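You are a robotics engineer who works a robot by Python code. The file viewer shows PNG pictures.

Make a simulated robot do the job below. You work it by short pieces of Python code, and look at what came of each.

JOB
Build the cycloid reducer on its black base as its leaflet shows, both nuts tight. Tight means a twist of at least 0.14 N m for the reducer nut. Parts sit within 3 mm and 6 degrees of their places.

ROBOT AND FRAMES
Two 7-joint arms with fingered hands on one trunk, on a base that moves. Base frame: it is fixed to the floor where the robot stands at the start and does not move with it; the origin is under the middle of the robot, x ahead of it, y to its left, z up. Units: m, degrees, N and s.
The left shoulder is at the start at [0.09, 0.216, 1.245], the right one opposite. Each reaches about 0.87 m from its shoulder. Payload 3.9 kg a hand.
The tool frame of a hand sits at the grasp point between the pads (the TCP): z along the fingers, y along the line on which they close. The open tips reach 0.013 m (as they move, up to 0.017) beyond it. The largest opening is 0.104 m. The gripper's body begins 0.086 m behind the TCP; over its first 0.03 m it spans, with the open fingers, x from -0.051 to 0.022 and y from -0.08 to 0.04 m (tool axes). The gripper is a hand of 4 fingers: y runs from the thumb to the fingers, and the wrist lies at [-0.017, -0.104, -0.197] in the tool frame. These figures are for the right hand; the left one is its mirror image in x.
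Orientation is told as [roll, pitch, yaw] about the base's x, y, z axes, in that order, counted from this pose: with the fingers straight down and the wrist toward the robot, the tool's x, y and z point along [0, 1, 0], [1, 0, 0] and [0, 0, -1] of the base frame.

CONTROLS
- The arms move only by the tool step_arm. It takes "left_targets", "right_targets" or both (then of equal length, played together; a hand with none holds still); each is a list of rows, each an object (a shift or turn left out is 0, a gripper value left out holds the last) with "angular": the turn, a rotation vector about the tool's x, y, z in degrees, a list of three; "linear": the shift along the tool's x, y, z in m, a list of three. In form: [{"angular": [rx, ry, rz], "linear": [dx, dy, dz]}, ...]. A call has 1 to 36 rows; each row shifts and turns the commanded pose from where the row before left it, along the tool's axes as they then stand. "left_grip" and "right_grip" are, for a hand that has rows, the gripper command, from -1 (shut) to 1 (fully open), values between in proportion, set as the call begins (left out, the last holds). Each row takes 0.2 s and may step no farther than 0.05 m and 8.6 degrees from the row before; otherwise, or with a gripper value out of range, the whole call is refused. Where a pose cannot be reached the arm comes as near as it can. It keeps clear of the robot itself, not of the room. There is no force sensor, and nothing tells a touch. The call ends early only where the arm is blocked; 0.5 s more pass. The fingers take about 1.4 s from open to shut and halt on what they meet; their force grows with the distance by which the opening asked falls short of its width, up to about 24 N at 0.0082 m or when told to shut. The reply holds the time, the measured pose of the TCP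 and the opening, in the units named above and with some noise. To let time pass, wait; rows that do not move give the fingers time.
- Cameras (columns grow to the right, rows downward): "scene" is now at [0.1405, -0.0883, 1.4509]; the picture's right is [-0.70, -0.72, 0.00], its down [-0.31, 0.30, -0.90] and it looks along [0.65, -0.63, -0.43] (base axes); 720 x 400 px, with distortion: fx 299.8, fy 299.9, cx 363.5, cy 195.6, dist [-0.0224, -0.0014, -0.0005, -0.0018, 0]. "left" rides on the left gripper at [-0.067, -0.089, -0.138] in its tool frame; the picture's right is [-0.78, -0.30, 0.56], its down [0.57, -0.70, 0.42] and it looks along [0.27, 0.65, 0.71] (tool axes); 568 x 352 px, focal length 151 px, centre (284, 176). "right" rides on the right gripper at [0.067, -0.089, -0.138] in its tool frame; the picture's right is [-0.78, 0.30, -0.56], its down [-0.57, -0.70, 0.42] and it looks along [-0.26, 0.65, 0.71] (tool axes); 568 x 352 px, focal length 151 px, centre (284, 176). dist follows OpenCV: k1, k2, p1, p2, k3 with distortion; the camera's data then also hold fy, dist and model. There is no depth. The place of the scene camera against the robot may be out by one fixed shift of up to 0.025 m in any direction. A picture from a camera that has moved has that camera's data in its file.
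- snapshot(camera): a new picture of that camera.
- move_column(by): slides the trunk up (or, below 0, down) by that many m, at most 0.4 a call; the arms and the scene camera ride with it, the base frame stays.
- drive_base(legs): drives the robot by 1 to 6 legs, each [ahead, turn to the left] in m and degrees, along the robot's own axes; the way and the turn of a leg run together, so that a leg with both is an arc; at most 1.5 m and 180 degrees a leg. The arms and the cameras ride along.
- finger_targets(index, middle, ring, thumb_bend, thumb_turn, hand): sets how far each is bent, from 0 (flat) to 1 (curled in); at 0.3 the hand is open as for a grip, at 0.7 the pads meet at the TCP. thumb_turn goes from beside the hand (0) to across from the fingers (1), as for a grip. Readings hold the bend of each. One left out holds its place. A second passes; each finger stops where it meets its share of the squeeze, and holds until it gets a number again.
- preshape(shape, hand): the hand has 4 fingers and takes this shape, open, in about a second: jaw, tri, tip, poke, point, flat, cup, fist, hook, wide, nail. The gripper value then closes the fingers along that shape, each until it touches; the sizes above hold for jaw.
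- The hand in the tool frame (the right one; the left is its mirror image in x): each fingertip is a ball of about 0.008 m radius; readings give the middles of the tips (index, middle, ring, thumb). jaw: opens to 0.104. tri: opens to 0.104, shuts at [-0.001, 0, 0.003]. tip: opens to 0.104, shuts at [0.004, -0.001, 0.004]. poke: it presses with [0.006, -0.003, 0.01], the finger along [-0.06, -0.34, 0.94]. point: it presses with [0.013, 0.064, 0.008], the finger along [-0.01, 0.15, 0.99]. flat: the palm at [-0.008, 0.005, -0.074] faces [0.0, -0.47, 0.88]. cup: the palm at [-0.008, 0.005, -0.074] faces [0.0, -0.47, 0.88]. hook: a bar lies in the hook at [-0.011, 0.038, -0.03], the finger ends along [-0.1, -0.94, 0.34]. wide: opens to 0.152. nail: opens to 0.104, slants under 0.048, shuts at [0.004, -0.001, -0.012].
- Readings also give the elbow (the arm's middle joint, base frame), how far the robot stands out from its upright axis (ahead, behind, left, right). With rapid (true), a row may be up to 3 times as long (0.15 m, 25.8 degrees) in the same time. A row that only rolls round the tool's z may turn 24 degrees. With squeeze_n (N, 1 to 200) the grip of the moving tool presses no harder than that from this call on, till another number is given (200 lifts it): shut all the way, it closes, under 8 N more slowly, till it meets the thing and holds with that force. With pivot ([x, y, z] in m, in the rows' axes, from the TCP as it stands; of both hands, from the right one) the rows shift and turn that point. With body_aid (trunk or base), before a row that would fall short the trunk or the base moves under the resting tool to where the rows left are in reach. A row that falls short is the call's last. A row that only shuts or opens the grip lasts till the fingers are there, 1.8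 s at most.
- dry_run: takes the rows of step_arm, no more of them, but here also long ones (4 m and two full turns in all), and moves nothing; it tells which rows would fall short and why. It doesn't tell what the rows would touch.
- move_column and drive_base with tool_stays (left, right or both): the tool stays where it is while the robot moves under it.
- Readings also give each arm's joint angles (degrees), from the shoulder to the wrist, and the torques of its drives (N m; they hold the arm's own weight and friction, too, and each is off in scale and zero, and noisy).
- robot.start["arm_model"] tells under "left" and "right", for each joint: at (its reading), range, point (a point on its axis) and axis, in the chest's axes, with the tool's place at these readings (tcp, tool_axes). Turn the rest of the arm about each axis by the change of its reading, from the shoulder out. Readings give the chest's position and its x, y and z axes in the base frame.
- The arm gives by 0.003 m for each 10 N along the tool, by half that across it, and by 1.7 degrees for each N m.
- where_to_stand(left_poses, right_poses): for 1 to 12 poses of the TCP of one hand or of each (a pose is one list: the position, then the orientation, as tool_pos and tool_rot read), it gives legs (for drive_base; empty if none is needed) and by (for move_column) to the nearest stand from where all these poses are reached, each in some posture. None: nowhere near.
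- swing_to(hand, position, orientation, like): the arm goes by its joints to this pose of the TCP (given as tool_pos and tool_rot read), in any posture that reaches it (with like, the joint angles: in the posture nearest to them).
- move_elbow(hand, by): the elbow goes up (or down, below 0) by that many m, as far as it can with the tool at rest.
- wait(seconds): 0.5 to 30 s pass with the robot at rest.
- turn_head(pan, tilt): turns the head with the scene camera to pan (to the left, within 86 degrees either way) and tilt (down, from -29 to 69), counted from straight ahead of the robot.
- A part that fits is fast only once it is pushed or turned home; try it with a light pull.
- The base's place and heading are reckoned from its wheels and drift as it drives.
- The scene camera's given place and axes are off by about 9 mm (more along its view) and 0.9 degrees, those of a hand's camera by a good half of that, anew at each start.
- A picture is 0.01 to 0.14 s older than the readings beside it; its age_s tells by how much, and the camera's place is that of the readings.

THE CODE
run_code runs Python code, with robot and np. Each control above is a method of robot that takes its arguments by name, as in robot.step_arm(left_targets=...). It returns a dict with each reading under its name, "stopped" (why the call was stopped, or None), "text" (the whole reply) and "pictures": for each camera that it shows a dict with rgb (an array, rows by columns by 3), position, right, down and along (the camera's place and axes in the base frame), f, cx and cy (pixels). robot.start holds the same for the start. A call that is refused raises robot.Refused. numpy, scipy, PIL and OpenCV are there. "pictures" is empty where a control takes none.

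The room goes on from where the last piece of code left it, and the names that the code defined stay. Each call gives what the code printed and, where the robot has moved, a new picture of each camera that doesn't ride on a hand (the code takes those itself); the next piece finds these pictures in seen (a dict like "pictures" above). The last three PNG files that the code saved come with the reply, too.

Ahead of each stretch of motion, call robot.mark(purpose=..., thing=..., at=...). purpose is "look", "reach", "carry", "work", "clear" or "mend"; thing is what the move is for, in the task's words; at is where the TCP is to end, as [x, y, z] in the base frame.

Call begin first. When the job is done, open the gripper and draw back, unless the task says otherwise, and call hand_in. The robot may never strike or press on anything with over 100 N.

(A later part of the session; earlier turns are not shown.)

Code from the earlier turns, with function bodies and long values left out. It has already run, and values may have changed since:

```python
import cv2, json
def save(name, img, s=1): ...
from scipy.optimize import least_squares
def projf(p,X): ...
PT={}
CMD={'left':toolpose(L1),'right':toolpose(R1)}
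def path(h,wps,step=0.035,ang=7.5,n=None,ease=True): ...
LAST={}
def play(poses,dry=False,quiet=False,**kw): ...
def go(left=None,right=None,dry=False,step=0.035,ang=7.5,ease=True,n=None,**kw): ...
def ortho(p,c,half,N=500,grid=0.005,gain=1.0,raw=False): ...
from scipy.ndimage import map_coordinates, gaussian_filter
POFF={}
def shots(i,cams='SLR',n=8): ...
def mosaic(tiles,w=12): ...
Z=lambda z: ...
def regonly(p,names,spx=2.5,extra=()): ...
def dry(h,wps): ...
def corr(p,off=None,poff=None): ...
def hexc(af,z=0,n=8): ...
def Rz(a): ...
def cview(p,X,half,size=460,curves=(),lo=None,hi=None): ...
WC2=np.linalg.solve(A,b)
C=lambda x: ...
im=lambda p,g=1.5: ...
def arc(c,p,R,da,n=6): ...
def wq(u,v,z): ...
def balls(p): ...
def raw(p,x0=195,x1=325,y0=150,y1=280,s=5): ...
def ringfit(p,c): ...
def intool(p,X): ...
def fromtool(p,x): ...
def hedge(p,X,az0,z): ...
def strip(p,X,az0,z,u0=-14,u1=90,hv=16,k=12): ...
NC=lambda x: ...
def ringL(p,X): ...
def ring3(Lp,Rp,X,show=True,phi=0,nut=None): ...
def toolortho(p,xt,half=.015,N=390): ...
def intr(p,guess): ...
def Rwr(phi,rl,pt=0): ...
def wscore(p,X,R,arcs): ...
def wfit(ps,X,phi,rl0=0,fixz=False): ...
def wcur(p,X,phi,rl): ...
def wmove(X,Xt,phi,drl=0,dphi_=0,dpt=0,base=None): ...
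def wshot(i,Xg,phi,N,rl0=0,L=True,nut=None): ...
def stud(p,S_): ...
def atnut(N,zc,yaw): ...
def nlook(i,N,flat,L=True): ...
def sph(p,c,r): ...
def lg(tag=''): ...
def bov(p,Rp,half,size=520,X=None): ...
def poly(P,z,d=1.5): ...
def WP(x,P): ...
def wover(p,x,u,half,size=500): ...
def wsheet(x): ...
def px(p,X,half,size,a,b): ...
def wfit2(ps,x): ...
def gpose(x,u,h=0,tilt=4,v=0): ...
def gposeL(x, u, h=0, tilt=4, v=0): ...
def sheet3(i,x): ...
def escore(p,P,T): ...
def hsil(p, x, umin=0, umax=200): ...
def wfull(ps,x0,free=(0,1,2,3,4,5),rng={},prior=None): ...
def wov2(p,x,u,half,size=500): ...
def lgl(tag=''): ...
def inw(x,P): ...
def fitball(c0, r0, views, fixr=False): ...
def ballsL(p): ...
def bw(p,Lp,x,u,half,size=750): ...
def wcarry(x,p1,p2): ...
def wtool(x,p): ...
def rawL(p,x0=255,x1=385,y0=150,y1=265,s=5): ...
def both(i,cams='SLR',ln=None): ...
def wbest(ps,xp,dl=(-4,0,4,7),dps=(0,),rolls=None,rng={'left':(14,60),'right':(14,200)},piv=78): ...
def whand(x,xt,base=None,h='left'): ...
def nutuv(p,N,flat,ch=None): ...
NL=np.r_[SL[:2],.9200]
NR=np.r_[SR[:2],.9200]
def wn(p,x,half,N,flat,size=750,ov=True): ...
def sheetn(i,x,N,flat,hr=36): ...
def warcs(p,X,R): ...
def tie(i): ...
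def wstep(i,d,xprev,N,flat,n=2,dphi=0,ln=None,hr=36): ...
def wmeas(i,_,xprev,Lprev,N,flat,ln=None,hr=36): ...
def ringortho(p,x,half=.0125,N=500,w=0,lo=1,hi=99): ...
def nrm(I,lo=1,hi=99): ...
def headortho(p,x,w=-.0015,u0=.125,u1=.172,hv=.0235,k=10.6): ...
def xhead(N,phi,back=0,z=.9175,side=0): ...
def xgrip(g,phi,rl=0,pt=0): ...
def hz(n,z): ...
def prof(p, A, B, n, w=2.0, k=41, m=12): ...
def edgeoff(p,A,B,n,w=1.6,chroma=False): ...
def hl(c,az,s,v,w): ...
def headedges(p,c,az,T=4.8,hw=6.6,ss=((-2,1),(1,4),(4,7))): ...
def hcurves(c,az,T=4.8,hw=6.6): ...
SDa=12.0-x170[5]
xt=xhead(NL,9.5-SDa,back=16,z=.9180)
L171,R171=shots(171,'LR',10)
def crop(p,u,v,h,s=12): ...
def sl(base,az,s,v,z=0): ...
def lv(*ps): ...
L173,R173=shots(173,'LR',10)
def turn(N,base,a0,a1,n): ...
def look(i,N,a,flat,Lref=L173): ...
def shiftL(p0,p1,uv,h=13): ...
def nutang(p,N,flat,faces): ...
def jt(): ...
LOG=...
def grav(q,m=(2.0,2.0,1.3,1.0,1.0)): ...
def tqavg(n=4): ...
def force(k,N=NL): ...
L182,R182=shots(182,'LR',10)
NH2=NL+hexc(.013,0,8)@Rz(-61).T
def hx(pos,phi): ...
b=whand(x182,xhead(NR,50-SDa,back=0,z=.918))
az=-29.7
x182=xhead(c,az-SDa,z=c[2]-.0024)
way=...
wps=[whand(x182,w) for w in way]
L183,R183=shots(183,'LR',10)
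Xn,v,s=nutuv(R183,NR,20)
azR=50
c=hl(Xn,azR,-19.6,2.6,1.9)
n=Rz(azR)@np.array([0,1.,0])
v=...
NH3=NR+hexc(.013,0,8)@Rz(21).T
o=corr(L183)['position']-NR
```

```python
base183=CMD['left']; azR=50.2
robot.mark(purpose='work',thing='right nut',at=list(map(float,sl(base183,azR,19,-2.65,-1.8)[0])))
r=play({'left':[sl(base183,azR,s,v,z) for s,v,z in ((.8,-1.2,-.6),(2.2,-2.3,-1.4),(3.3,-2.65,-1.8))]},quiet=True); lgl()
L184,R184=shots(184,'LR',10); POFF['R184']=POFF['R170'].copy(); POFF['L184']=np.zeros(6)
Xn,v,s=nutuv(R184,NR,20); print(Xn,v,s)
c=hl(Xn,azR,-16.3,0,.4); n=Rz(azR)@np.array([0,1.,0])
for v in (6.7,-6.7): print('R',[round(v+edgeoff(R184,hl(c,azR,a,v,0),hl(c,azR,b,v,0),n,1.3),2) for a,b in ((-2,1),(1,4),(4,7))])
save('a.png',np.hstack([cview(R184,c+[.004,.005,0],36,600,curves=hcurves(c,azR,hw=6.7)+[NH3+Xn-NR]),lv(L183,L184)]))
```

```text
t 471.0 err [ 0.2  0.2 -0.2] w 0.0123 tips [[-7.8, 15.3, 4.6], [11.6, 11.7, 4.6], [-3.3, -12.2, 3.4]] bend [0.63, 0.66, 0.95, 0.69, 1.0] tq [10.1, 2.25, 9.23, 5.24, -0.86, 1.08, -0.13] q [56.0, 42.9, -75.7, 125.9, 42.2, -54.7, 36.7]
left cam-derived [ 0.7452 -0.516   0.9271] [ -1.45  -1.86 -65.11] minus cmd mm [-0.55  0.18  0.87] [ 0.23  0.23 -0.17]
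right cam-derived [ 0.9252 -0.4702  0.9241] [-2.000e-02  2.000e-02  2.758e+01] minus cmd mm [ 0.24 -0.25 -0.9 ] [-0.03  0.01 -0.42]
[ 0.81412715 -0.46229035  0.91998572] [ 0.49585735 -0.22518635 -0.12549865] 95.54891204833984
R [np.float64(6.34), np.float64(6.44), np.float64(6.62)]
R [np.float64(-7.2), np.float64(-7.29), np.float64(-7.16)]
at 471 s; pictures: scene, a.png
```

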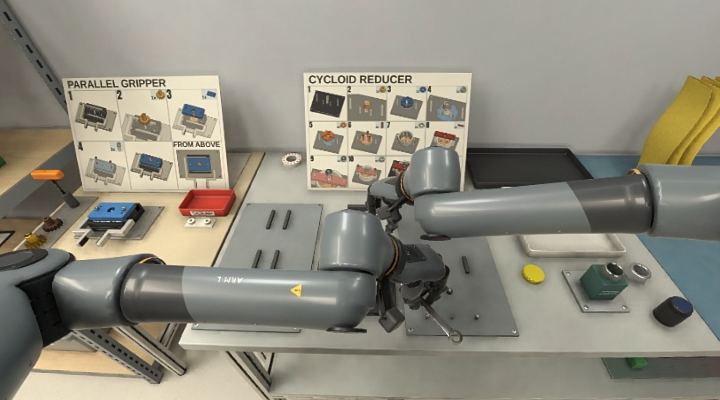

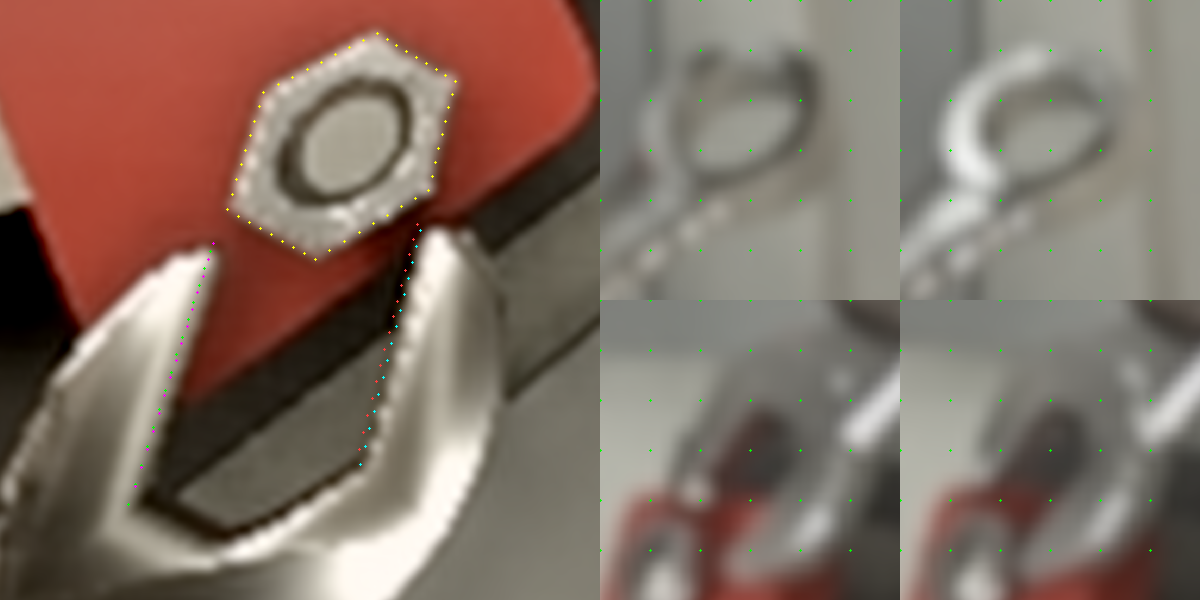

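```python
r=play({'left':[sl(base183,azR,s,v,-1.9) for s,v in ((4.2,-2.3),(5.1,-2.2),(6.0,-2.55),(6.9,-2.25),(8.2,-2.4))]},quiet=True); lgl()
L185,R185=shots(185,'LR',10); POFF['R185']=POFF['R170'].copy(); POFF['L185']=np.zeros(6)
Xn,v,s=nutuv(R185,NR,20); print(Xn,v,s)
c=hl(Xn,azR,-11.4,0,.4)
for v in (6.7,-6.7): print('R',[round(v+edgeoff(R185,hl(c,azR,a,v,0),hl(c,azR,b,v,0),n,1.3),2) for a,b in ((-2,1),(1,4))])
save('a.png',np.hstack([cview(R185,c+[.004,.005,0],36,600,curves=hcurves(c,azR,hw=6.7)+[NH3+Xn-NR]),lv(L184,L185)]))
LOG[185]=(LAST['left_joint angles'],LAST['left_joint torques'])
```

```text
t 472.3 err [ 1.5 -0.3 -0.2] w 0.0123 tips [[-7.8, 15.3, 4.6], [11.6, 11.7, 4.6], [-3.3, -12.2, 3.4]] bend [0.63, 0.66, 0.95, 0.69, 1.0] tq [10.65, 2.65, 10.18, 5.18, -0.76, 1.17, -0.17] q [55.9, 43.6, -75.5, 125.9, 42.7, -54.2, 36.0]
left cam-derived [ 0.7481 -0.5121  0.926 ] [ -1.45  -1.95 -65.08] minus cmd mm [-0.57  0.23 -0.09] [ 0.16  0.19 -0.14]
right cam-derived [ 0.9252 -0.4702  0.9241] [-2.000e-02  2.000e-02  2.757e+01] minus cmd mm [ 0.24 -0.25 -0.9 ] [-0.03  0.   -0.43]
[ 0.81411786 -0.46239569  0.91999244] [ 0.49550201 -0.11923587  1.93172673] 95.32135772705078
R [np.float64(7.09), np.float64(7.12)]
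R [np.float64(-6.46), np.float64(-6.62)]
at 472 s; pictures: scene, a.png
```

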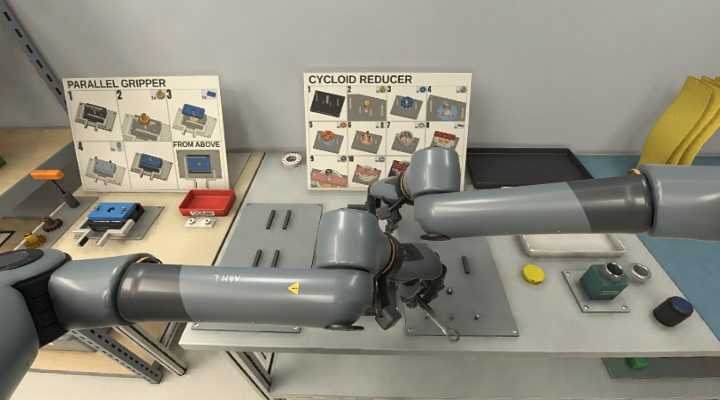

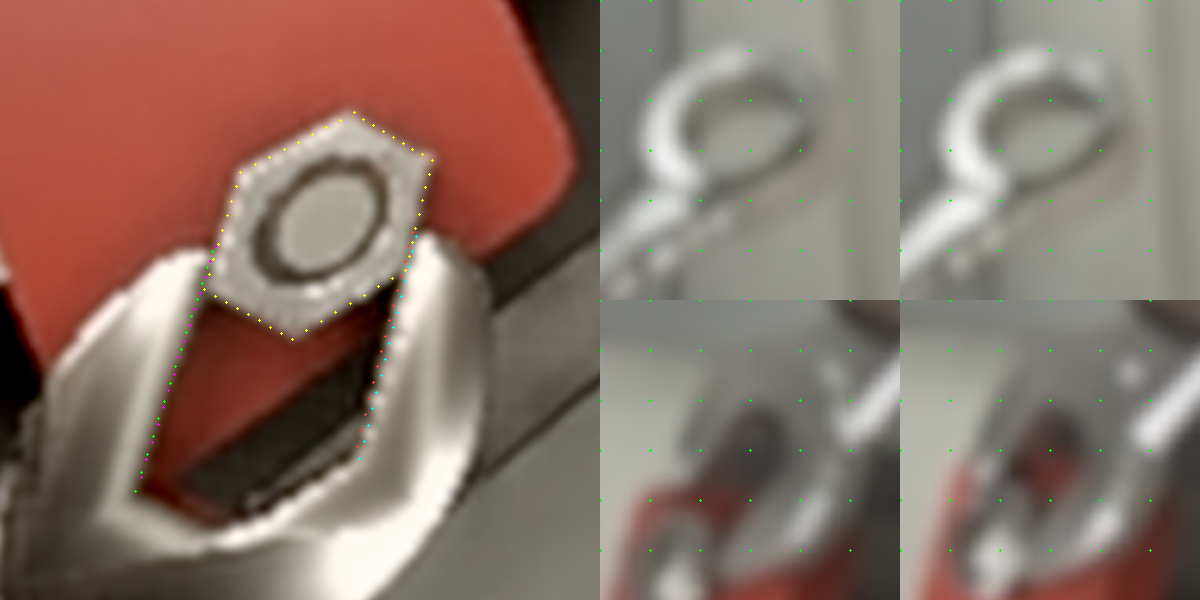

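```python
r=play({'left':[sl(base183,azR,s,-2.6,-1.9) for s in (9.7,12,14.5,16.8,18.5,19.2)]},quiet=True); lgl()
L186,R186=shots(186,'LR',10); POFF['R186']=POFF['R170'].copy(); POFF['L186']=np.zeros(6)
Xn,v,s=nutuv(R186,NR,20); print(Xn,v,s)
save('a.png',np.hstack([ortho(R186,NR+Z(.0004),.02,600),lv(L185,L186)]))
LOG[186]=(LAST['left_joint angles'],LAST['left_joint torques']); jt()
for k in (185,186): print((np.array(LOG[k][1])-grav(LOG[k][0])).round(2))
```

```text
t 473.6 err [-0.3 -0.8  0.1] w 0.0122 tips [[-7.8, 15.3, 4.6], [11.6, 11.7, 4.6], [-3.3, -12.2, 3.4]] bend [0.63, 0.66, 0.95, 0.69, 1.0] tq [11.13, 3.3, 9.8, 4.33, -0.86, 0.75, -0.25] q [55.8, 45.2, -75.1, 126.0, 44.0, -53.3, 34.6]
left cam-derived [ 0.754  -0.5042  0.9251] [ -1.54  -1.93 -65.13] minus cmd mm [-1.82 -0.25 -1.01] [ 0.13  0.27 -0.19]
right cam-derived [ 0.9252 -0.4704  0.9241] [-2.000e-02  1.000e-02  2.757e+01] minus cmd mm [ 0.24 -0.45 -0.9 ] [-0.02  0.   -0.43]
[ 0.81429959 -0.46245516  0.9199953 ] [ 0.30926836 -0.07585335 -0.15679064] 96.92243957519531
tau/N lat [-0.2   0.21 -0.24  0.06  0.09 -0.14 -0.01] along [ 0.13  0.5   0.18 -0.45 -0.14 -0.14 -0.04] Mz [-0.3   0.79  0.34 -0.9   0.04 -0.34  0.78]
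[-6.01 -0.92  0.35  1.    0.54  0.67 -0.23]
[-5.59 -0.54 -0.07  0.25  0.43  0.25 -0.31]
at 474 s; pictures: scene, a.png
```

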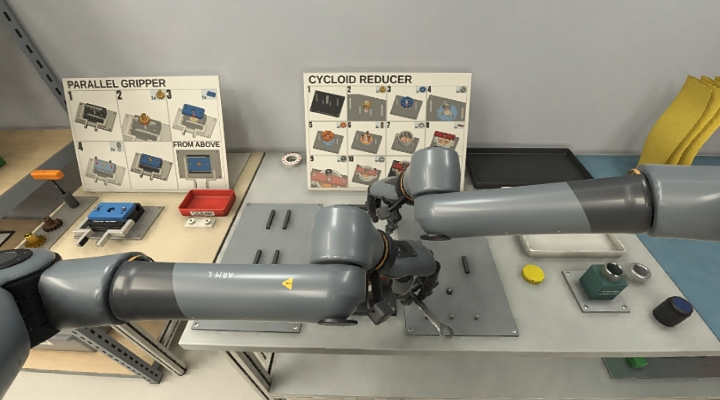

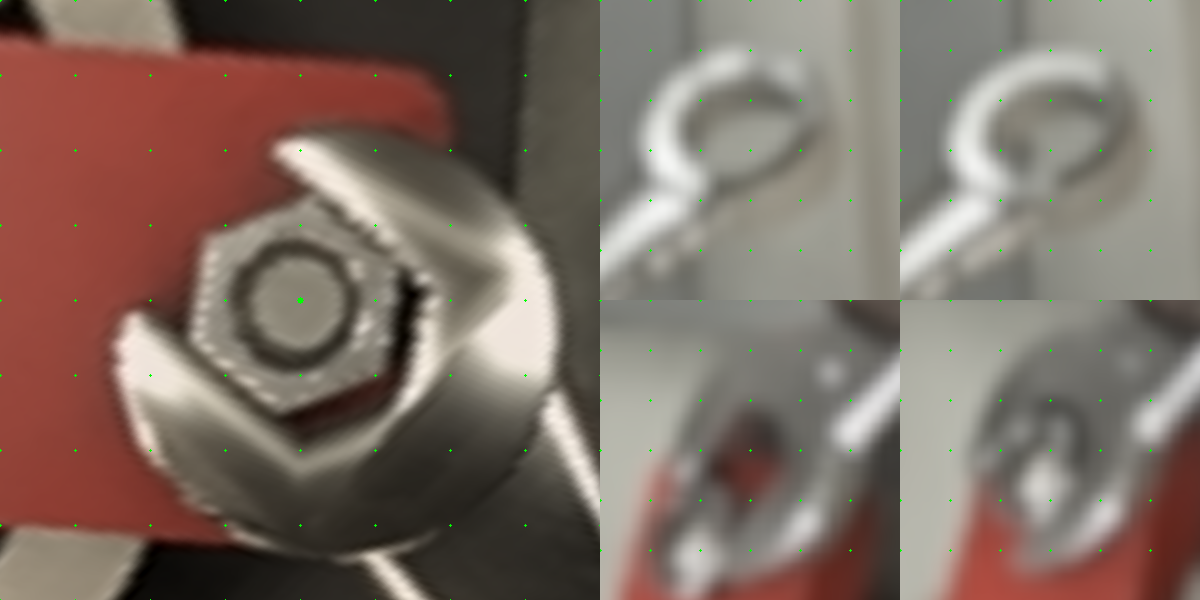

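```python
base186=sl(base183,azR,20.2,-2.6,-1.9)
r=play({'left':[arc(NR,base186[0],base186[1],-a,1)[0] for a in (1,3,5.5,8,10.5,13,15.5,18,20)]},quiet=True); lgl()
L187,R187,fl=look(187,NR,6,20-19,L186)
print(nutang(R187,NR+[-.0004,.0002,0],fl,(0,60,120,180,240,300))); jt()
LOG[187]=(LAST['left_joint angles'],LAST['left_joint torques']); print((np.array(LOG[187][1])-grav(LOG[187][0])).round(2))
```

```text
t 475.8 err [-0.9 -1.1  1. ] w 0.0123 tips [[-7.8, 15.7, 5.1], [10.5, 12.5, 5.3], [-3.1, -10.5, 4.4]] bend [0.62, 0.66, 0.95, 0.7, 1.0] tq [10.71, 4.63, 8.65, 3.58, -0.5, 0.19, -0.2] q [61.5, 51.5, -76.3, 126.1, 68.1, -44.2, 5.0]
left cam-derived [ 0.7449 -0.4816  0.9276] [ -1.26  -2.47 -85.17] minus cmd mm [-1.21 -0.74  1.48] [-0.29 -0.11 -0.21]
right cam-derived [ 0.9248 -0.4712  0.9247] [ 0.05  0.03 27.66] minus cmd mm [-0.25 -1.25 -0.31] [ 0.03  0.05 -0.34]
nut flats 3.4 [ 1.1   0.53 -0.62] 99
[(np.float64(4.2), np.float64(-0.83)), (np.float64(2.9), np.float64(-0.73)), (np.float64(6.7), np.float64(-0.12)), (np.float64(4.7), np.float64(0.78)), (np.float64(1.5), np.float64(0.72)), (np.float64(0.3), np.float64(0.57))]
tau/N lat [-0.14  0.35 -0.2  -0.08  0.03 -0.19 -0.01] along [ 0.19  0.39  0.22 -0.46 -0.17 -0.03 -0.04] Mz [-0.3   0.84  0.21 -0.93  0.11 -0.03  0.77]
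[-6.58 -0.28 -1.55  0.62  0.63 -0.37 -0.26]
at 476 s; pictures: scene, b.png
```

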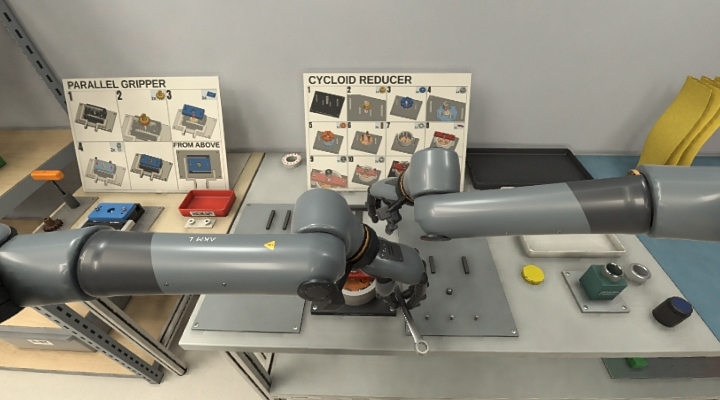

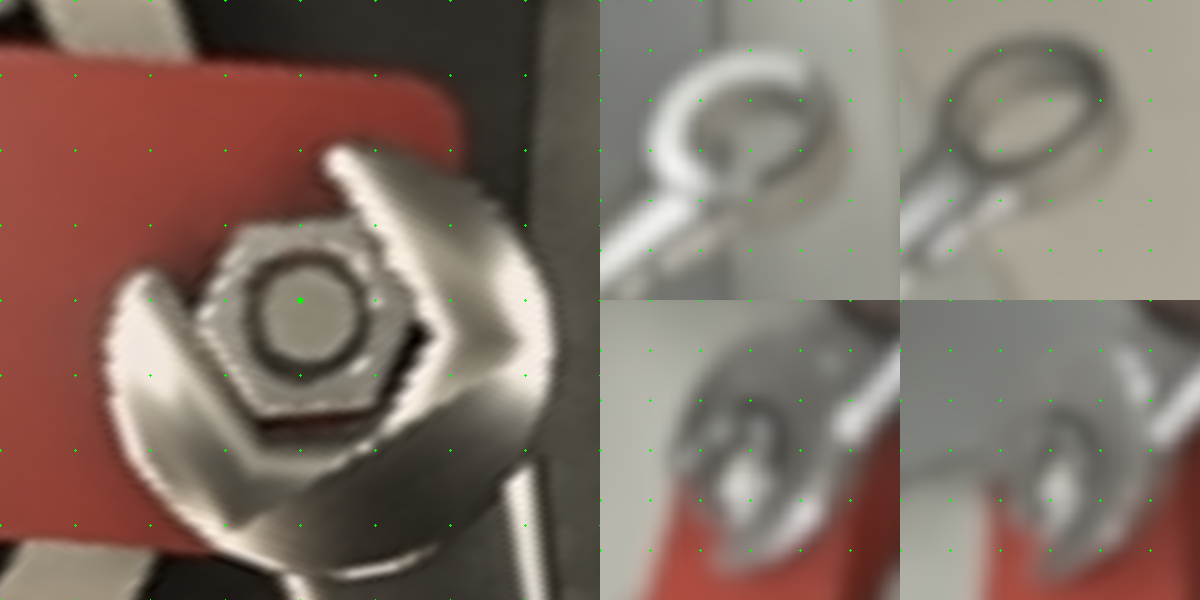

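```python
r=turn(NR,base186,20,35,7); lgl()
L188,R188,fl=look(188,NR,4,3.4-14,L186)
jt(); LOG[188]=tqavg(2); _=force(188)
```

```text
t 477.5 err [-0.6 -3.9  0.5] w 0.0127 tips [[-7.5, 16.8, 6.3], [10.5, 12.5, 5.3], [-2.9, -9.2, 3.1]] bend [0.61, 0.65, 0.95, 0.7, 1.0] tq [11.37, 5.92, 9.26, 3.45, -0.43, -0.61, -0.17] q [63.7, 52.7, -74.0, 122.7, 89.3, -46.9, -21.9]
left cam-derived [ 0.7419 -0.4652  0.9273] [  -1.23   -2.57 -100.16] minus cmd mm [-1.79 -2.67  1.18] [-0.42 -0.04 -0.21]
right cam-derived [ 0.9246 -0.4716  0.9248] [6.000e-02 1.000e-02 2.765e+01] minus cmd mm [-0.42 -1.61 -0.19] [ 0.05  0.04 -0.35]
nut flats -7.8 [1.11 0.26 2.85] 94
tau/N lat [-0.09  0.43 -0.15 -0.18 -0.04 -0.19 -0.01] along [ 0.23  0.28  0.26 -0.42 -0.19  0.07 -0.04] Mz [-0.3   0.86  0.17 -0.96  0.1   0.26  0.77]
mean [11.26  5.72  9.14  2.95 -0.48 -0.55 -0.16] sd [0.16 0.28 0.18 0.71 0.07 0.08 0.01] res [-6.64  0.41 -1.27  0.65  0.43 -1.03 -0.22]
188 Ft,Fa,Fz [ 6.5  -1.01 -0.29] T 0.468 res [-0.64 -0.1   0.21  0.46 -0.04 -0.04 -0.04]
at 478 s; pictures: scene, b.png
```

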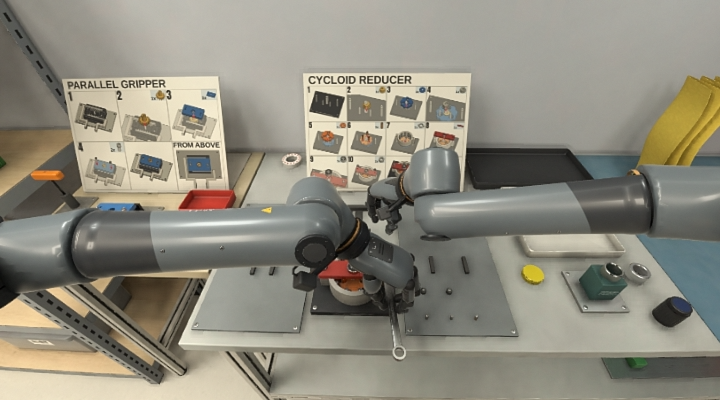

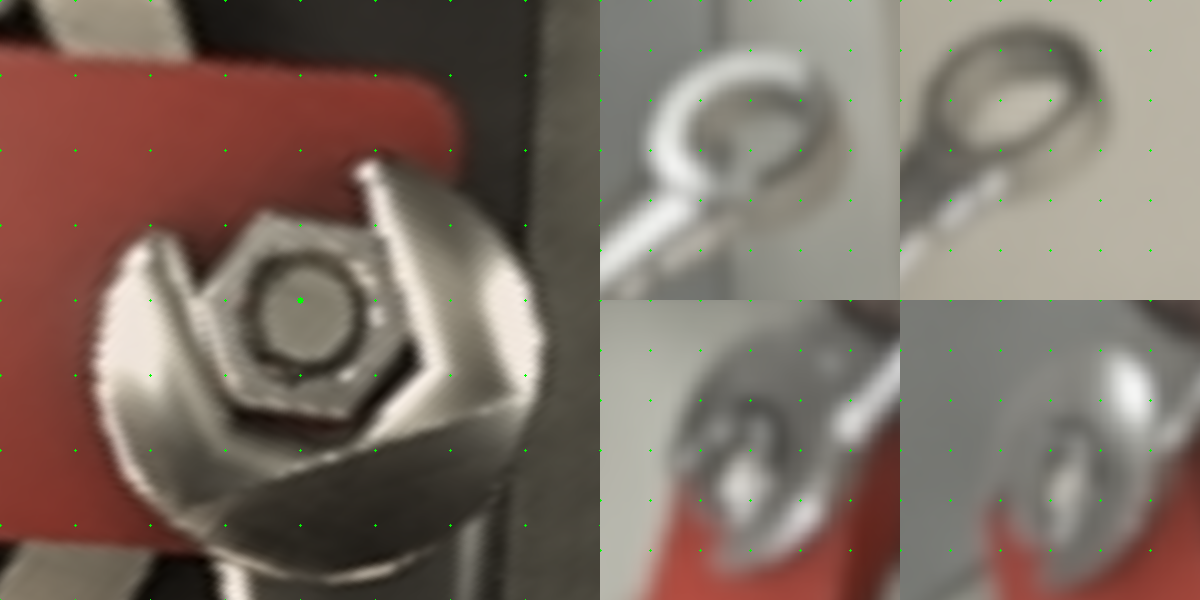

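```python
r=play({'left':[arc(NR,base186[0],base186[1],-a,1)[0] for a in (33.5,31.5,29.8,29)]},quiet=True); lgl()
L189,R189,fl=look(189,NR,0,-8,L186)
LOG[189]=tqavg(2); _=force(189)
print(nutuv(R189,NL,-61)[1:])
```

```text
t 479.0 err [ 0.1 -2.  -1.2] w 0.0124 tips [[-7.7, 15.7, 4.7], [10.5, 12.5, 5.3], [-3.0, -11.1, 3.4]] bend [0.62, 0.66, 0.95, 0.7, 1.0] tq [11.19, 4.44, 10.24, 2.65, -0.64, 1.25, -0.04] q [64.0, 52.6, -76.1, 124.2, 81.8, -44.7, -11.3]
left cam-derived [ 0.7427 -0.4685  0.9274] [ -1.39  -2.07 -94.15] minus cmd mm [-1.38  1.48  1.28] [ 0.1   0.04 -0.2 ]
right cam-derived [ 0.9257 -0.4707  0.924 ] [ 0.000e+00 -2.000e-02  2.767e+01] minus cmd mm [ 0.72 -0.65 -0.97] [ 0.01 -0.02 -0.33]
nut flats -8.6 [-0.29  0.27 -0.55] 94
mean [11.42  4.58 10.2   3.09 -0.59  1.18 -0.08] sd [0.33 0.19 0.06 0.62 0.07 0.09 0.05] res [-6.3  -0.62 -0.14  0.65  0.42  0.67 -0.13]
189 Ft,Fa,Fz [ 0.31  1.02 -0.34] T 0.022 res [-1.28  0.91 -0.09  0.19  0.09  0.4   0.06]
(array([ 0.29137989, -1.01472119,  5.68213389]), np.float64(107.3934326171875))
at 479 s; pictures: scene, b.png
```

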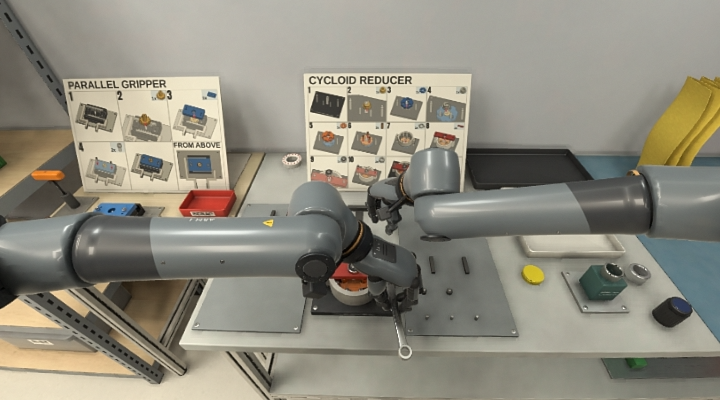

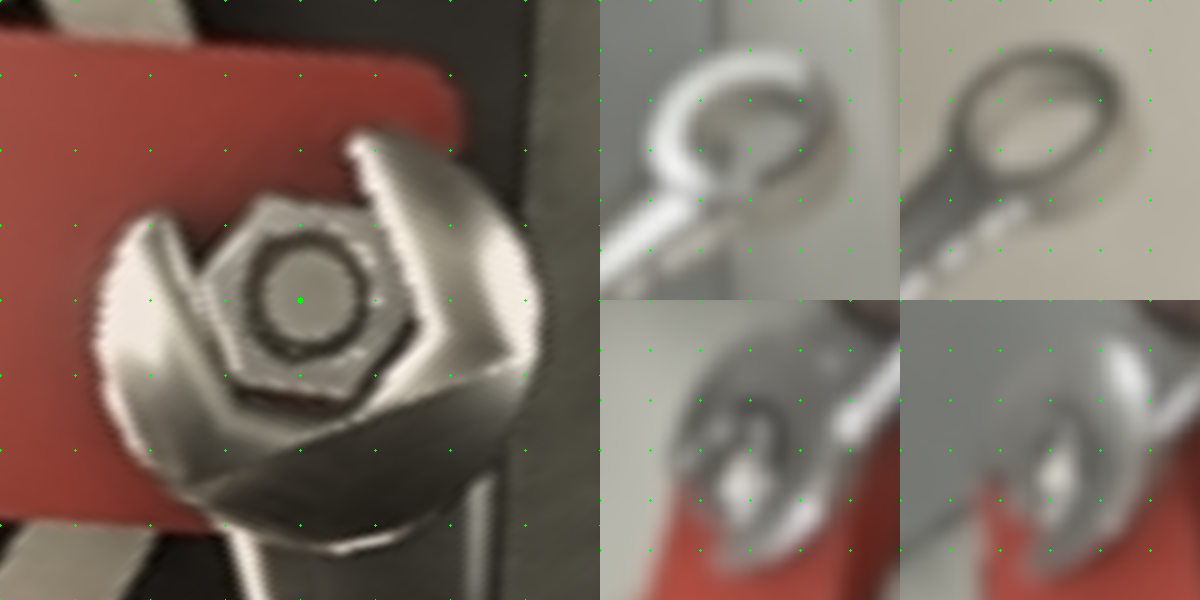

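```python
base189=CMD['left']; azR2=21.5
tg=sl(base189,azR2,-19,0,5)
robot.mark(purpose='clear',thing='wrench off the right nut',at=list(map(float,tg[0])))
r=play({'left':[sl(base189,azR2,s,0,z) for s,z in ((-1.5,.2),(-5,.5),(-9.5,.9),(-14,1.8),(-17.5,3.5),(-19,5))]},quiet=True); lgl()
L190,R190,S190=shots(190,'LRS',10); POFF['R190']=POFF['R170'].copy(); POFF['L190']=np.zeros(6)
regonly(R190,['bsBR','bsBL','bsFL','mLBR','mRBL'])
Xn,v,s=nutuv(R190,NR,-8); print(v,s); print(nutuv(R190,NL,-61)[1:])
save('a.png',np.hstack([ortho(R190,hl(NR,azR2,-10,0,3),.025,500,gain=1.3),ortho(R182,NL,.012,500,gain=1.3),ortho(R190,NL,.012,500,gain=1.3)]))
save('b.png',np.vstack([im(R190),im(L190)]),1.4)
print(WC2, [k for k in PT])
```

```text
t 481.0 err [-2.  -1.3  0.3] w 0.0124 tips [[-8.2, 14.4, 4.6], [11.3, 11.6, 4.3], [-3.0, -11.1, 3.4]] bend [0.63, 0.66, 0.95, 0.7, 1.0] tq [11.42, 3.35, 9.9, 3.52, -0.57, 1.12, -0.09] q [63.9, 52.5, -76.4, 127.4, 78.0, -44.9, -6.7]
left cam-derived [ 0.7245 -0.4777  0.9314] [ -1.44  -2.05 -94.28] minus cmd mm [-1.83 -0.82  0.29] [ 0.12  0.09 -0.33]
right cam-derived [ 0.9258 -0.4708  0.924 ] [ 0.000e+00 -2.000e-02  2.764e+01] minus cmd mm [ 0.81 -0.82 -0.98] [ 0.01 -0.01 -0.36]
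R190 2 rms 0.22 [-0.7   0.52 -0.12] []
[0.10273383 0.22396218 0.16473404] 95.67813110351562
(array([ 0.04791456, -0.53359903,  4.20800465]), np.float64(107.7295913696289))
[ 0.91773348 -0.41242729  0.8749351 ] ['barL', 'barR', 'bear', 'blue', 'bsBL', 'bsBR', 'bsFL', 'bsFR', 'bush1', 'bush2', 'bush3', 'cLBR', 'cRBL', 'cRBR', 'cRFL', 'cRFR', 'cbBL', 'cbBR', 'cbFL', 'cbFR', 'mLBL', 'mLBR', 'mLFL', 'mLFR', 'mRBL', 'mRBR', 'mRFL', 'mRFR', 'nut1', 'nut2', 'orange', 'peg1', 'peg2', 'pinB', 'pinL', 'pinR', 'ringL', 'ringR', 'shaft', 'studL', 'studR', 'wr', 'lfBL', 'lfBR', 'lfTL', 'lfTR', 'blue0', 'blue1', 'blue2', 'orange0', 'orange1', 'orange2', 'lp00', 'lp01', 'lp02', 'lp03', 'lp10', 'lp11', 'lp12', 'lp13', 'lp20', 'lp21', 'ringL2', 'ringR2']
at 481 s; pictures: scene, a.png, b.png
```

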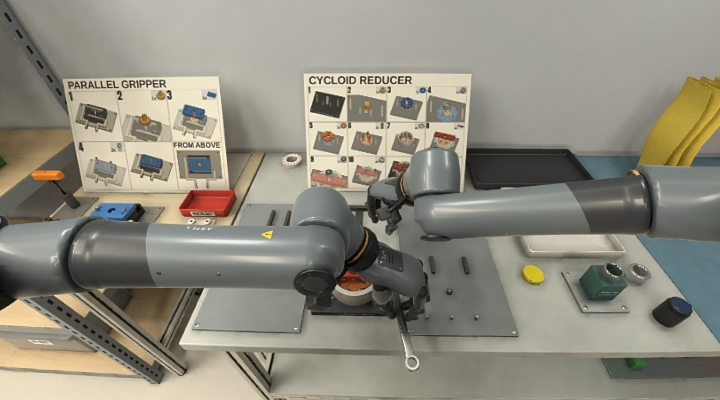

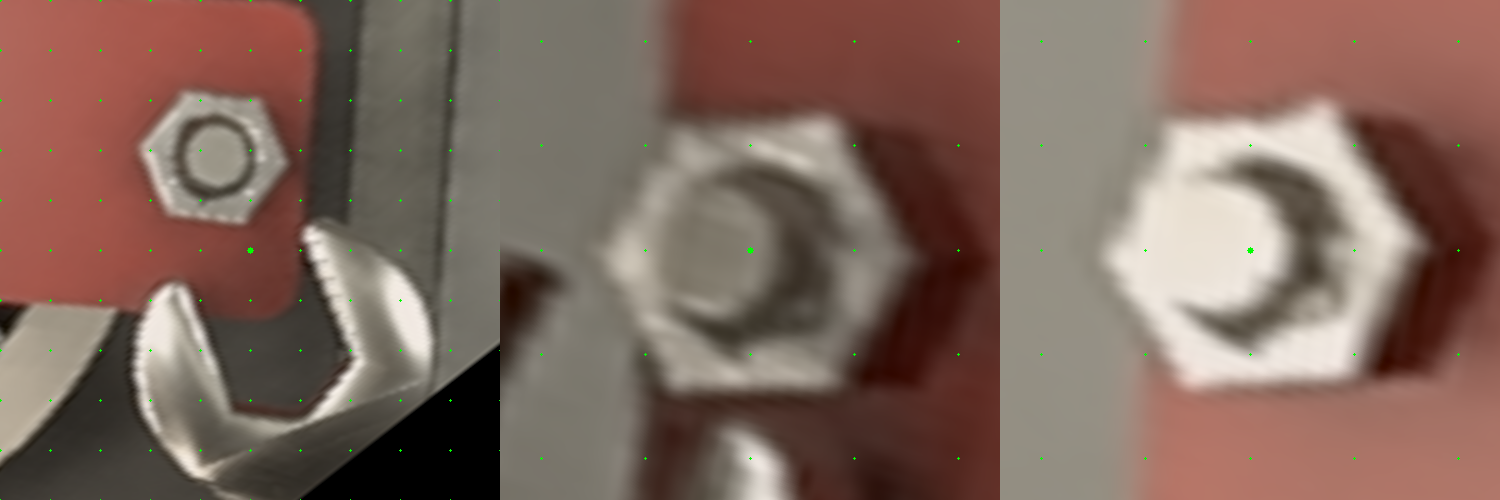

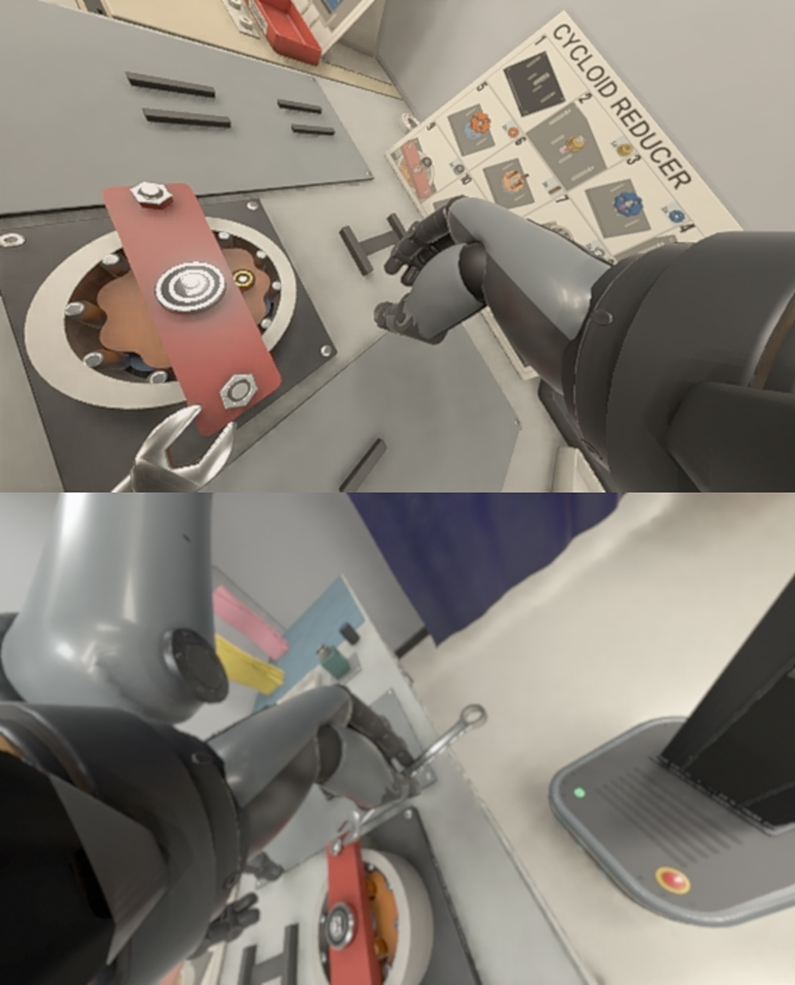

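```python
T_=[]
for i in range(180,191):
    p=globals()['R%d'%i]; X,v,s=nutuv(p,NL,-59); 
    e=nutang(p,X,-59+v[2],(0,60,120,180,240,300))
    print(i,round(-59+v[2],1),round(s),[float(a) for a,b in e],round(np.median([a for a,b in e]),1))
    if i in (182,183,185,187,188,190): T_.append(cview(p,X,14,420))
save('a.png',mosaic(T_,3))
for i in range(187,191):
    p=globals()['R%d'%i]; f0={187:3}.get(i,-8); X,v,s=nutuv(p,NR,f0); e=nutang(p,X,f0+v[2],(0,60,120,180,240,300)); print('NR',i,round(f0+v[2],1),[float(a) for a,b in e])
```

```text
180 -59.2 86 [-59.4, -54.6, -64.6, -41.9, -62.5, -61.2] -60.3
181 -60.7 90 [-61.0, -56.4, -60.6, -63.4, -59.4, -58.9] -60.0
182 -60.8 98 [-58.5, -55.6, -64.5, -63.0, -59.6, -60.5] -60.0
183 -58.0 107 [-61.0, -59.2, -58.4, -61.5, -60.1, -59.0] -59.6
184 -57.7 107 [-60.8, -60.0, -57.0, -60.4, -60.8, -58.4] -60.2
185 -57.2 108 [-59.2, -58.6, -56.9, -60.5, -59.9, -58.2] -58.9
186 -56.8 107 [-58.2, -55.3, -58.1, -58.5, -58.0, -57.3] -58.0
187 -58.0 108 [-58.1, -55.4, -57.8, -58.7, -58.3, -57.0] -58.0
188 -55.2 108 [-57.9, -56.7, -56.8, -57.2, -56.7, -57.0] -56.9
189 -55.3 107 [-56.2, -55.7, -55.8, -59.7, -56.2, -56.6] -56.2
190 -56.8 108 [-56.6, -54.9, -56.4, -56.4, -57.3, -56.4] -56.4
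NR 187 3.4 [5.1, 3.2, 6.1, 5.0, 3.7, 0.0]
NR 188 -7.8 [-8.3, -7.1, 2.1, -8.2, -9.4, -12.1]
NR 189 -8.6 [-7.8, -12.4, 6.0, -8.8, -33.9, -9.1]
NR 190 -7.8 [-8.3, -12.2, -7.6, -8.2, -7.3, -5.3]
at 481 s; pictures: a.png
```

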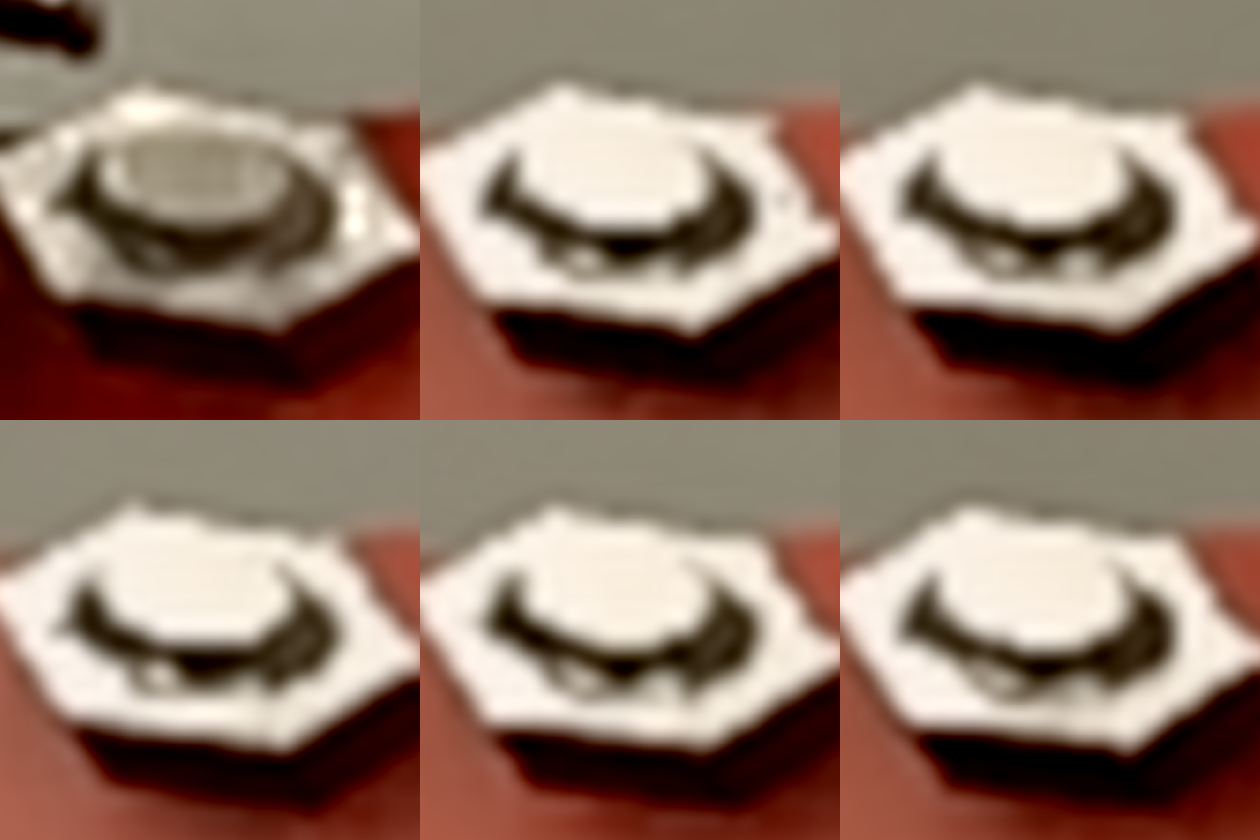

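```python
def relrot(p0,p1,N,f0):
    X0=nutuv(p0,N,f0)[0]; rr,aa=np.meshgrid(np.arange(5.2,8.6,.25),np.radians(np.arange(0,360,2.5))); D=np.c_[(rr*np.cos(aa)).ravel(),(rr*np.sin(aa)).ravel(),np.zeros(rr.size)]/1000
    G=[cv2.GaussianBlur(p['f32'][...,1].astype(np.float32),(0,0),.7) for p in (p0,p1)]
    def smp(i,p,P): uv=projf(corr(p),P); a=map_coordinates(G[i],[uv[:,1],uv[:,0]],order=3,prefilter=False); return (a-a.mean())/a.std()
    A=smp(0,p0,X0+D); X1=nutuv(p1,N,f0)[0]
    f=lambda v:smp(1,p1,X1+np.r_[v[:2],0]/1000+D@Rz(v[2]).T)-A
    s=least_squares(f,[0.01,0.01,0.5],diff_step=None,x_scale=[.1,.1,1],jac='3-point'); return round(s.x[2],2),round(np.sqrt((s.fun**2).mean()),2)
for i in range(184,191): print(i,relrot(R183,globals()['R%d'%i],NL,-58))
for i in (191,192):
    r=robot.wait(seconds=3); LAST.update(r); R,=shots(i,'R',10); POFF[R['name']]=POFF['R190'].copy()
    print(i,r['time'],'NL',relrot(R183,R,NL,-57),'NR',relrot(R190,R,NR,-8))
```

```text
184 (np.float64(0.41), np.float32(0.06))
185 (np.float64(1.18), np.float32(0.06))
186 (np.float64(2.24), np.float32(0.07))
187 (np.float64(1.82), np.float32(0.09))
188 (np.float64(2.23), np.float32(0.07))
189 (np.float64(2.04), np.float32(0.08))
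190 (np.float64(3.26), np.float32(0.08))
right cam-derived [ 0.9259 -0.4708  0.924 ] [ 0.000e+00 -1.000e-02  2.764e+01] minus cmd mm [ 0.9  -0.82 -0.98] [ 0.01 -0.01 -0.36]
191 484.0 NL (np.float64(3.24), np.float32(0.07)) NR (np.float64(0.04), np.float32(0.06))
right cam-derived [ 0.9259 -0.4708  0.924 ] [ 1.000e-02 -1.000e-02  2.764e+01] minus cmd mm [ 0.9  -0.82 -0.98] [ 0.01 -0.01 -0.36]
192 487.0 NL (np.float64(3.26), np.float32(0.07)) NR (np.float64(0.12), np.float32(0.06))
at 487 s; pictures: scene
```

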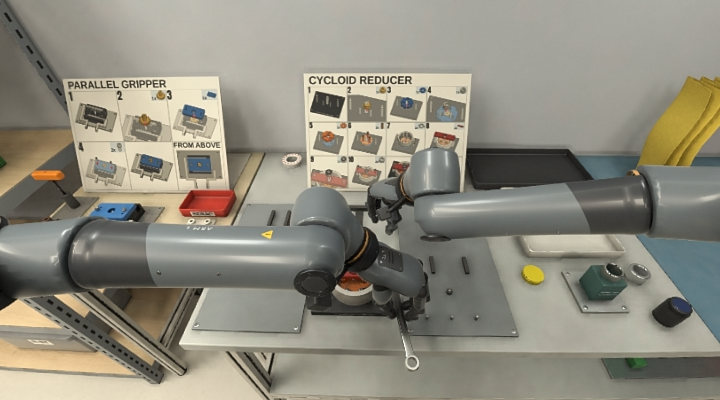

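```python
x190=xhead(np.r_[NR[:2]+[-.0188,-.0061],0],21.7-SDa,z=.9230); print(x190.round(4))
try:
    xf,s=wbest([L190,S190],x190,dl=(-1,0,1)); print(xf.round(4),s)
except Exception as e: print('fit',e)
xh=np.r_[WC2,0,0,-4.2]; xa=xh.copy(); xa[2]+=.010
pa,Ra=whand(x190,xa); print(pa)
p0,R0=CMD['left']
wl=[(p0+[.002,.004,.028],R0),((.775,-.448,.982),Ra),((.91,-.424,.978),Ra),((pa[0]-.008,pa[1],.935),Ra),(pa,Ra)]
wr_=[((.927,-.52,.955),None),((.925,-.64,1.0),None)]
PL=path('left',wl,step=.028); PR=path('right',wr_,step=.035)
# the left hand starts gently while the right one gets out of its way
k=3; PL=[(p0+(PL[0][0]-p0)*f,R0) for f in (.15,.45)]+PL
PR=PR+[PR[-1]]*(len(PL)-len(PR)); print(len(PL))
for a,b in zip(PL,PR): print(a[0].round(3),b[0].round(3))
play({'left':PL,'right':PR},dry=True)
```

```text
[ 0.646  -0.4836  0.9274  0.      0.      4.4266]
[ 0.6459 -0.4873  0.9251 -1.4327  4.0198  5.5157] 357.4913710930927
[ 0.9981785  -0.41787677  0.88866858]
17
[ 0.726 -0.477  0.933] [ 0.926 -0.484  0.934]
[ 0.727 -0.476  0.938] [ 0.927 -0.513  0.951]
[ 0.727 -0.476  0.946] [ 0.927 -0.542  0.965]
[ 0.732 -0.469  0.966] [ 0.927 -0.573  0.978]
[ 0.756 -0.456  0.979] [ 0.926 -0.604  0.99 ]
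[ 0.781 -0.446  0.982] [ 0.925 -0.629  0.997]
[ 0.806 -0.44   0.982] [ 0.925 -0.64   1.   ]
[ 0.833 -0.435  0.981] [ 0.925 -0.64   1.   ]
[ 0.86 -0.43  0.98] [ 0.925 -0.64   1.   ]
[ 0.887 -0.427  0.979] [ 0.925 -0.64   1.   ]
[ 0.913 -0.424  0.978] [ 0.925 -0.64   1.   ]
[ 0.94  -0.421  0.971] [ 0.925 -0.64   1.   ]
[ 0.968 -0.419  0.958] [ 0.925 -0.64   1.   ]
[ 0.987 -0.418  0.941] [ 0.925 -0.64   1.   ]
[ 0.995 -0.418  0.92 ] [ 0.925 -0.64   1.   ]
[ 0.998 -0.418  0.899] [ 0.925 -0.64   1.   ]
[ 0.998 -0.418  0.889] [ 0.925 -0.64   1.   ]
17 rows; every row is in reach
left fingertips at the last pose, as now bent (base frame): [[0.986, -0.431, 0.885], [1.006, -0.433, 0.884], [1.03, -0.417, 0.942], [0.997, -0.407, 0.885]]
right fingertips at the last pose, as now bent (base frame): [[0.938, -0.623, 0.996], [0.948, -0.64, 0.997], [0.933, -0.67, 1.054], [0.906, -0.65, 0.997]]
at 487 s; pictures: scene
```

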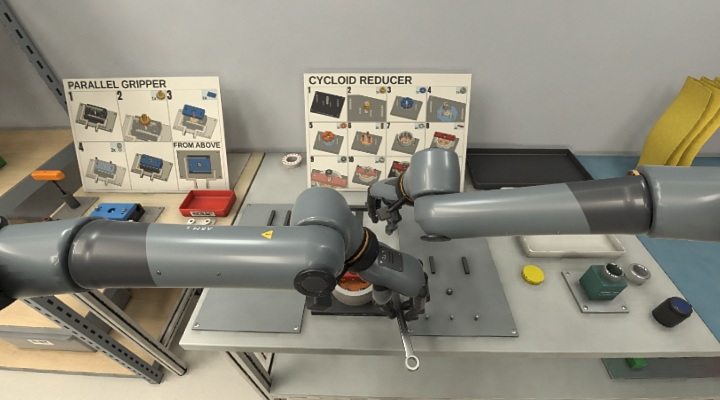

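```python
robot.mark(purpose='carry',thing='wrench back to its rack',at=list(map(float,pa-Z(.01))))
r=play({'left':PL,'right':PR}); lgl()
L193,R193,S193=shots(193,'LRS',10)
for p,nm in ((R193,['bsBR','bsBL','bsFL','bsFR','mLBR','mRBL']),(L193,['bsFL','bsBL','bsBR','mLBR','mRBL'])):
    try: regonly(p,nm)
    except Exception as e: print(e)
x193=xa.copy()
save('b.png',np.vstack([im(R193),im(L193)]),1.6)
save('a.png',np.hstack([wov2(R193,x193,78,50,700),wov2(L193,x193,40,70,700)]))
```

```text
t 490.9 stopped: None
left pos [0.9965, -0.4199, 0.889] rot [-1.3, -2.0, -102.6] err mm [-1.7 -2.   0.3] w 0.0124 q [73.8, 8.7, -40.7, 22.4, 91.5, -80.2, -83.3]
right pos [0.9219, -0.6406, 1.0014] rot [0.0, 0.1, 27.6] err mm [-3.1 -0.6  1.4] w 0.0254 q [81.8, 83.3, -92.5, 116.9, 74.1, -35.6, 31.8]
 t 490.9 err [-1.7 -2.   0.3] w 0.0124 tips [[-8.2, 14.4, 4.6], [11.8, 11.5, 4.7], [-2.7, -11.4, 5.3]] bend [0.63, 0.66, 0.95, 0.7, 1.0] tq [17.96, 5.49, 2.4, 7.18, 0.08, 0.22, -0.09] q [73.8, 8.7, -40.7, 22.4, 91.5, -80.2, -83.3]
left cam-derived [ 0.9953 -0.4189  0.8888] [  -1.28   -2.13 -102.56] minus cmd mm [-2.89 -1.01  0.16] [ 0.02 -0.08  0.02]
right cam-derived [ 0.9219 -0.6403  0.9991] [ 0.05  0.04 27.52] minus cmd mm [-3.1  -0.33 -0.91] [ 0.02  0.06 -0.48]
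R193 3 rms 0.14 [-0.3  -0.09 -0.14] []
L193 2 rms 0.45 [ 0.05  0.78 -0.14] []
at 491 s; pictures: scene, b.png, a.png
```

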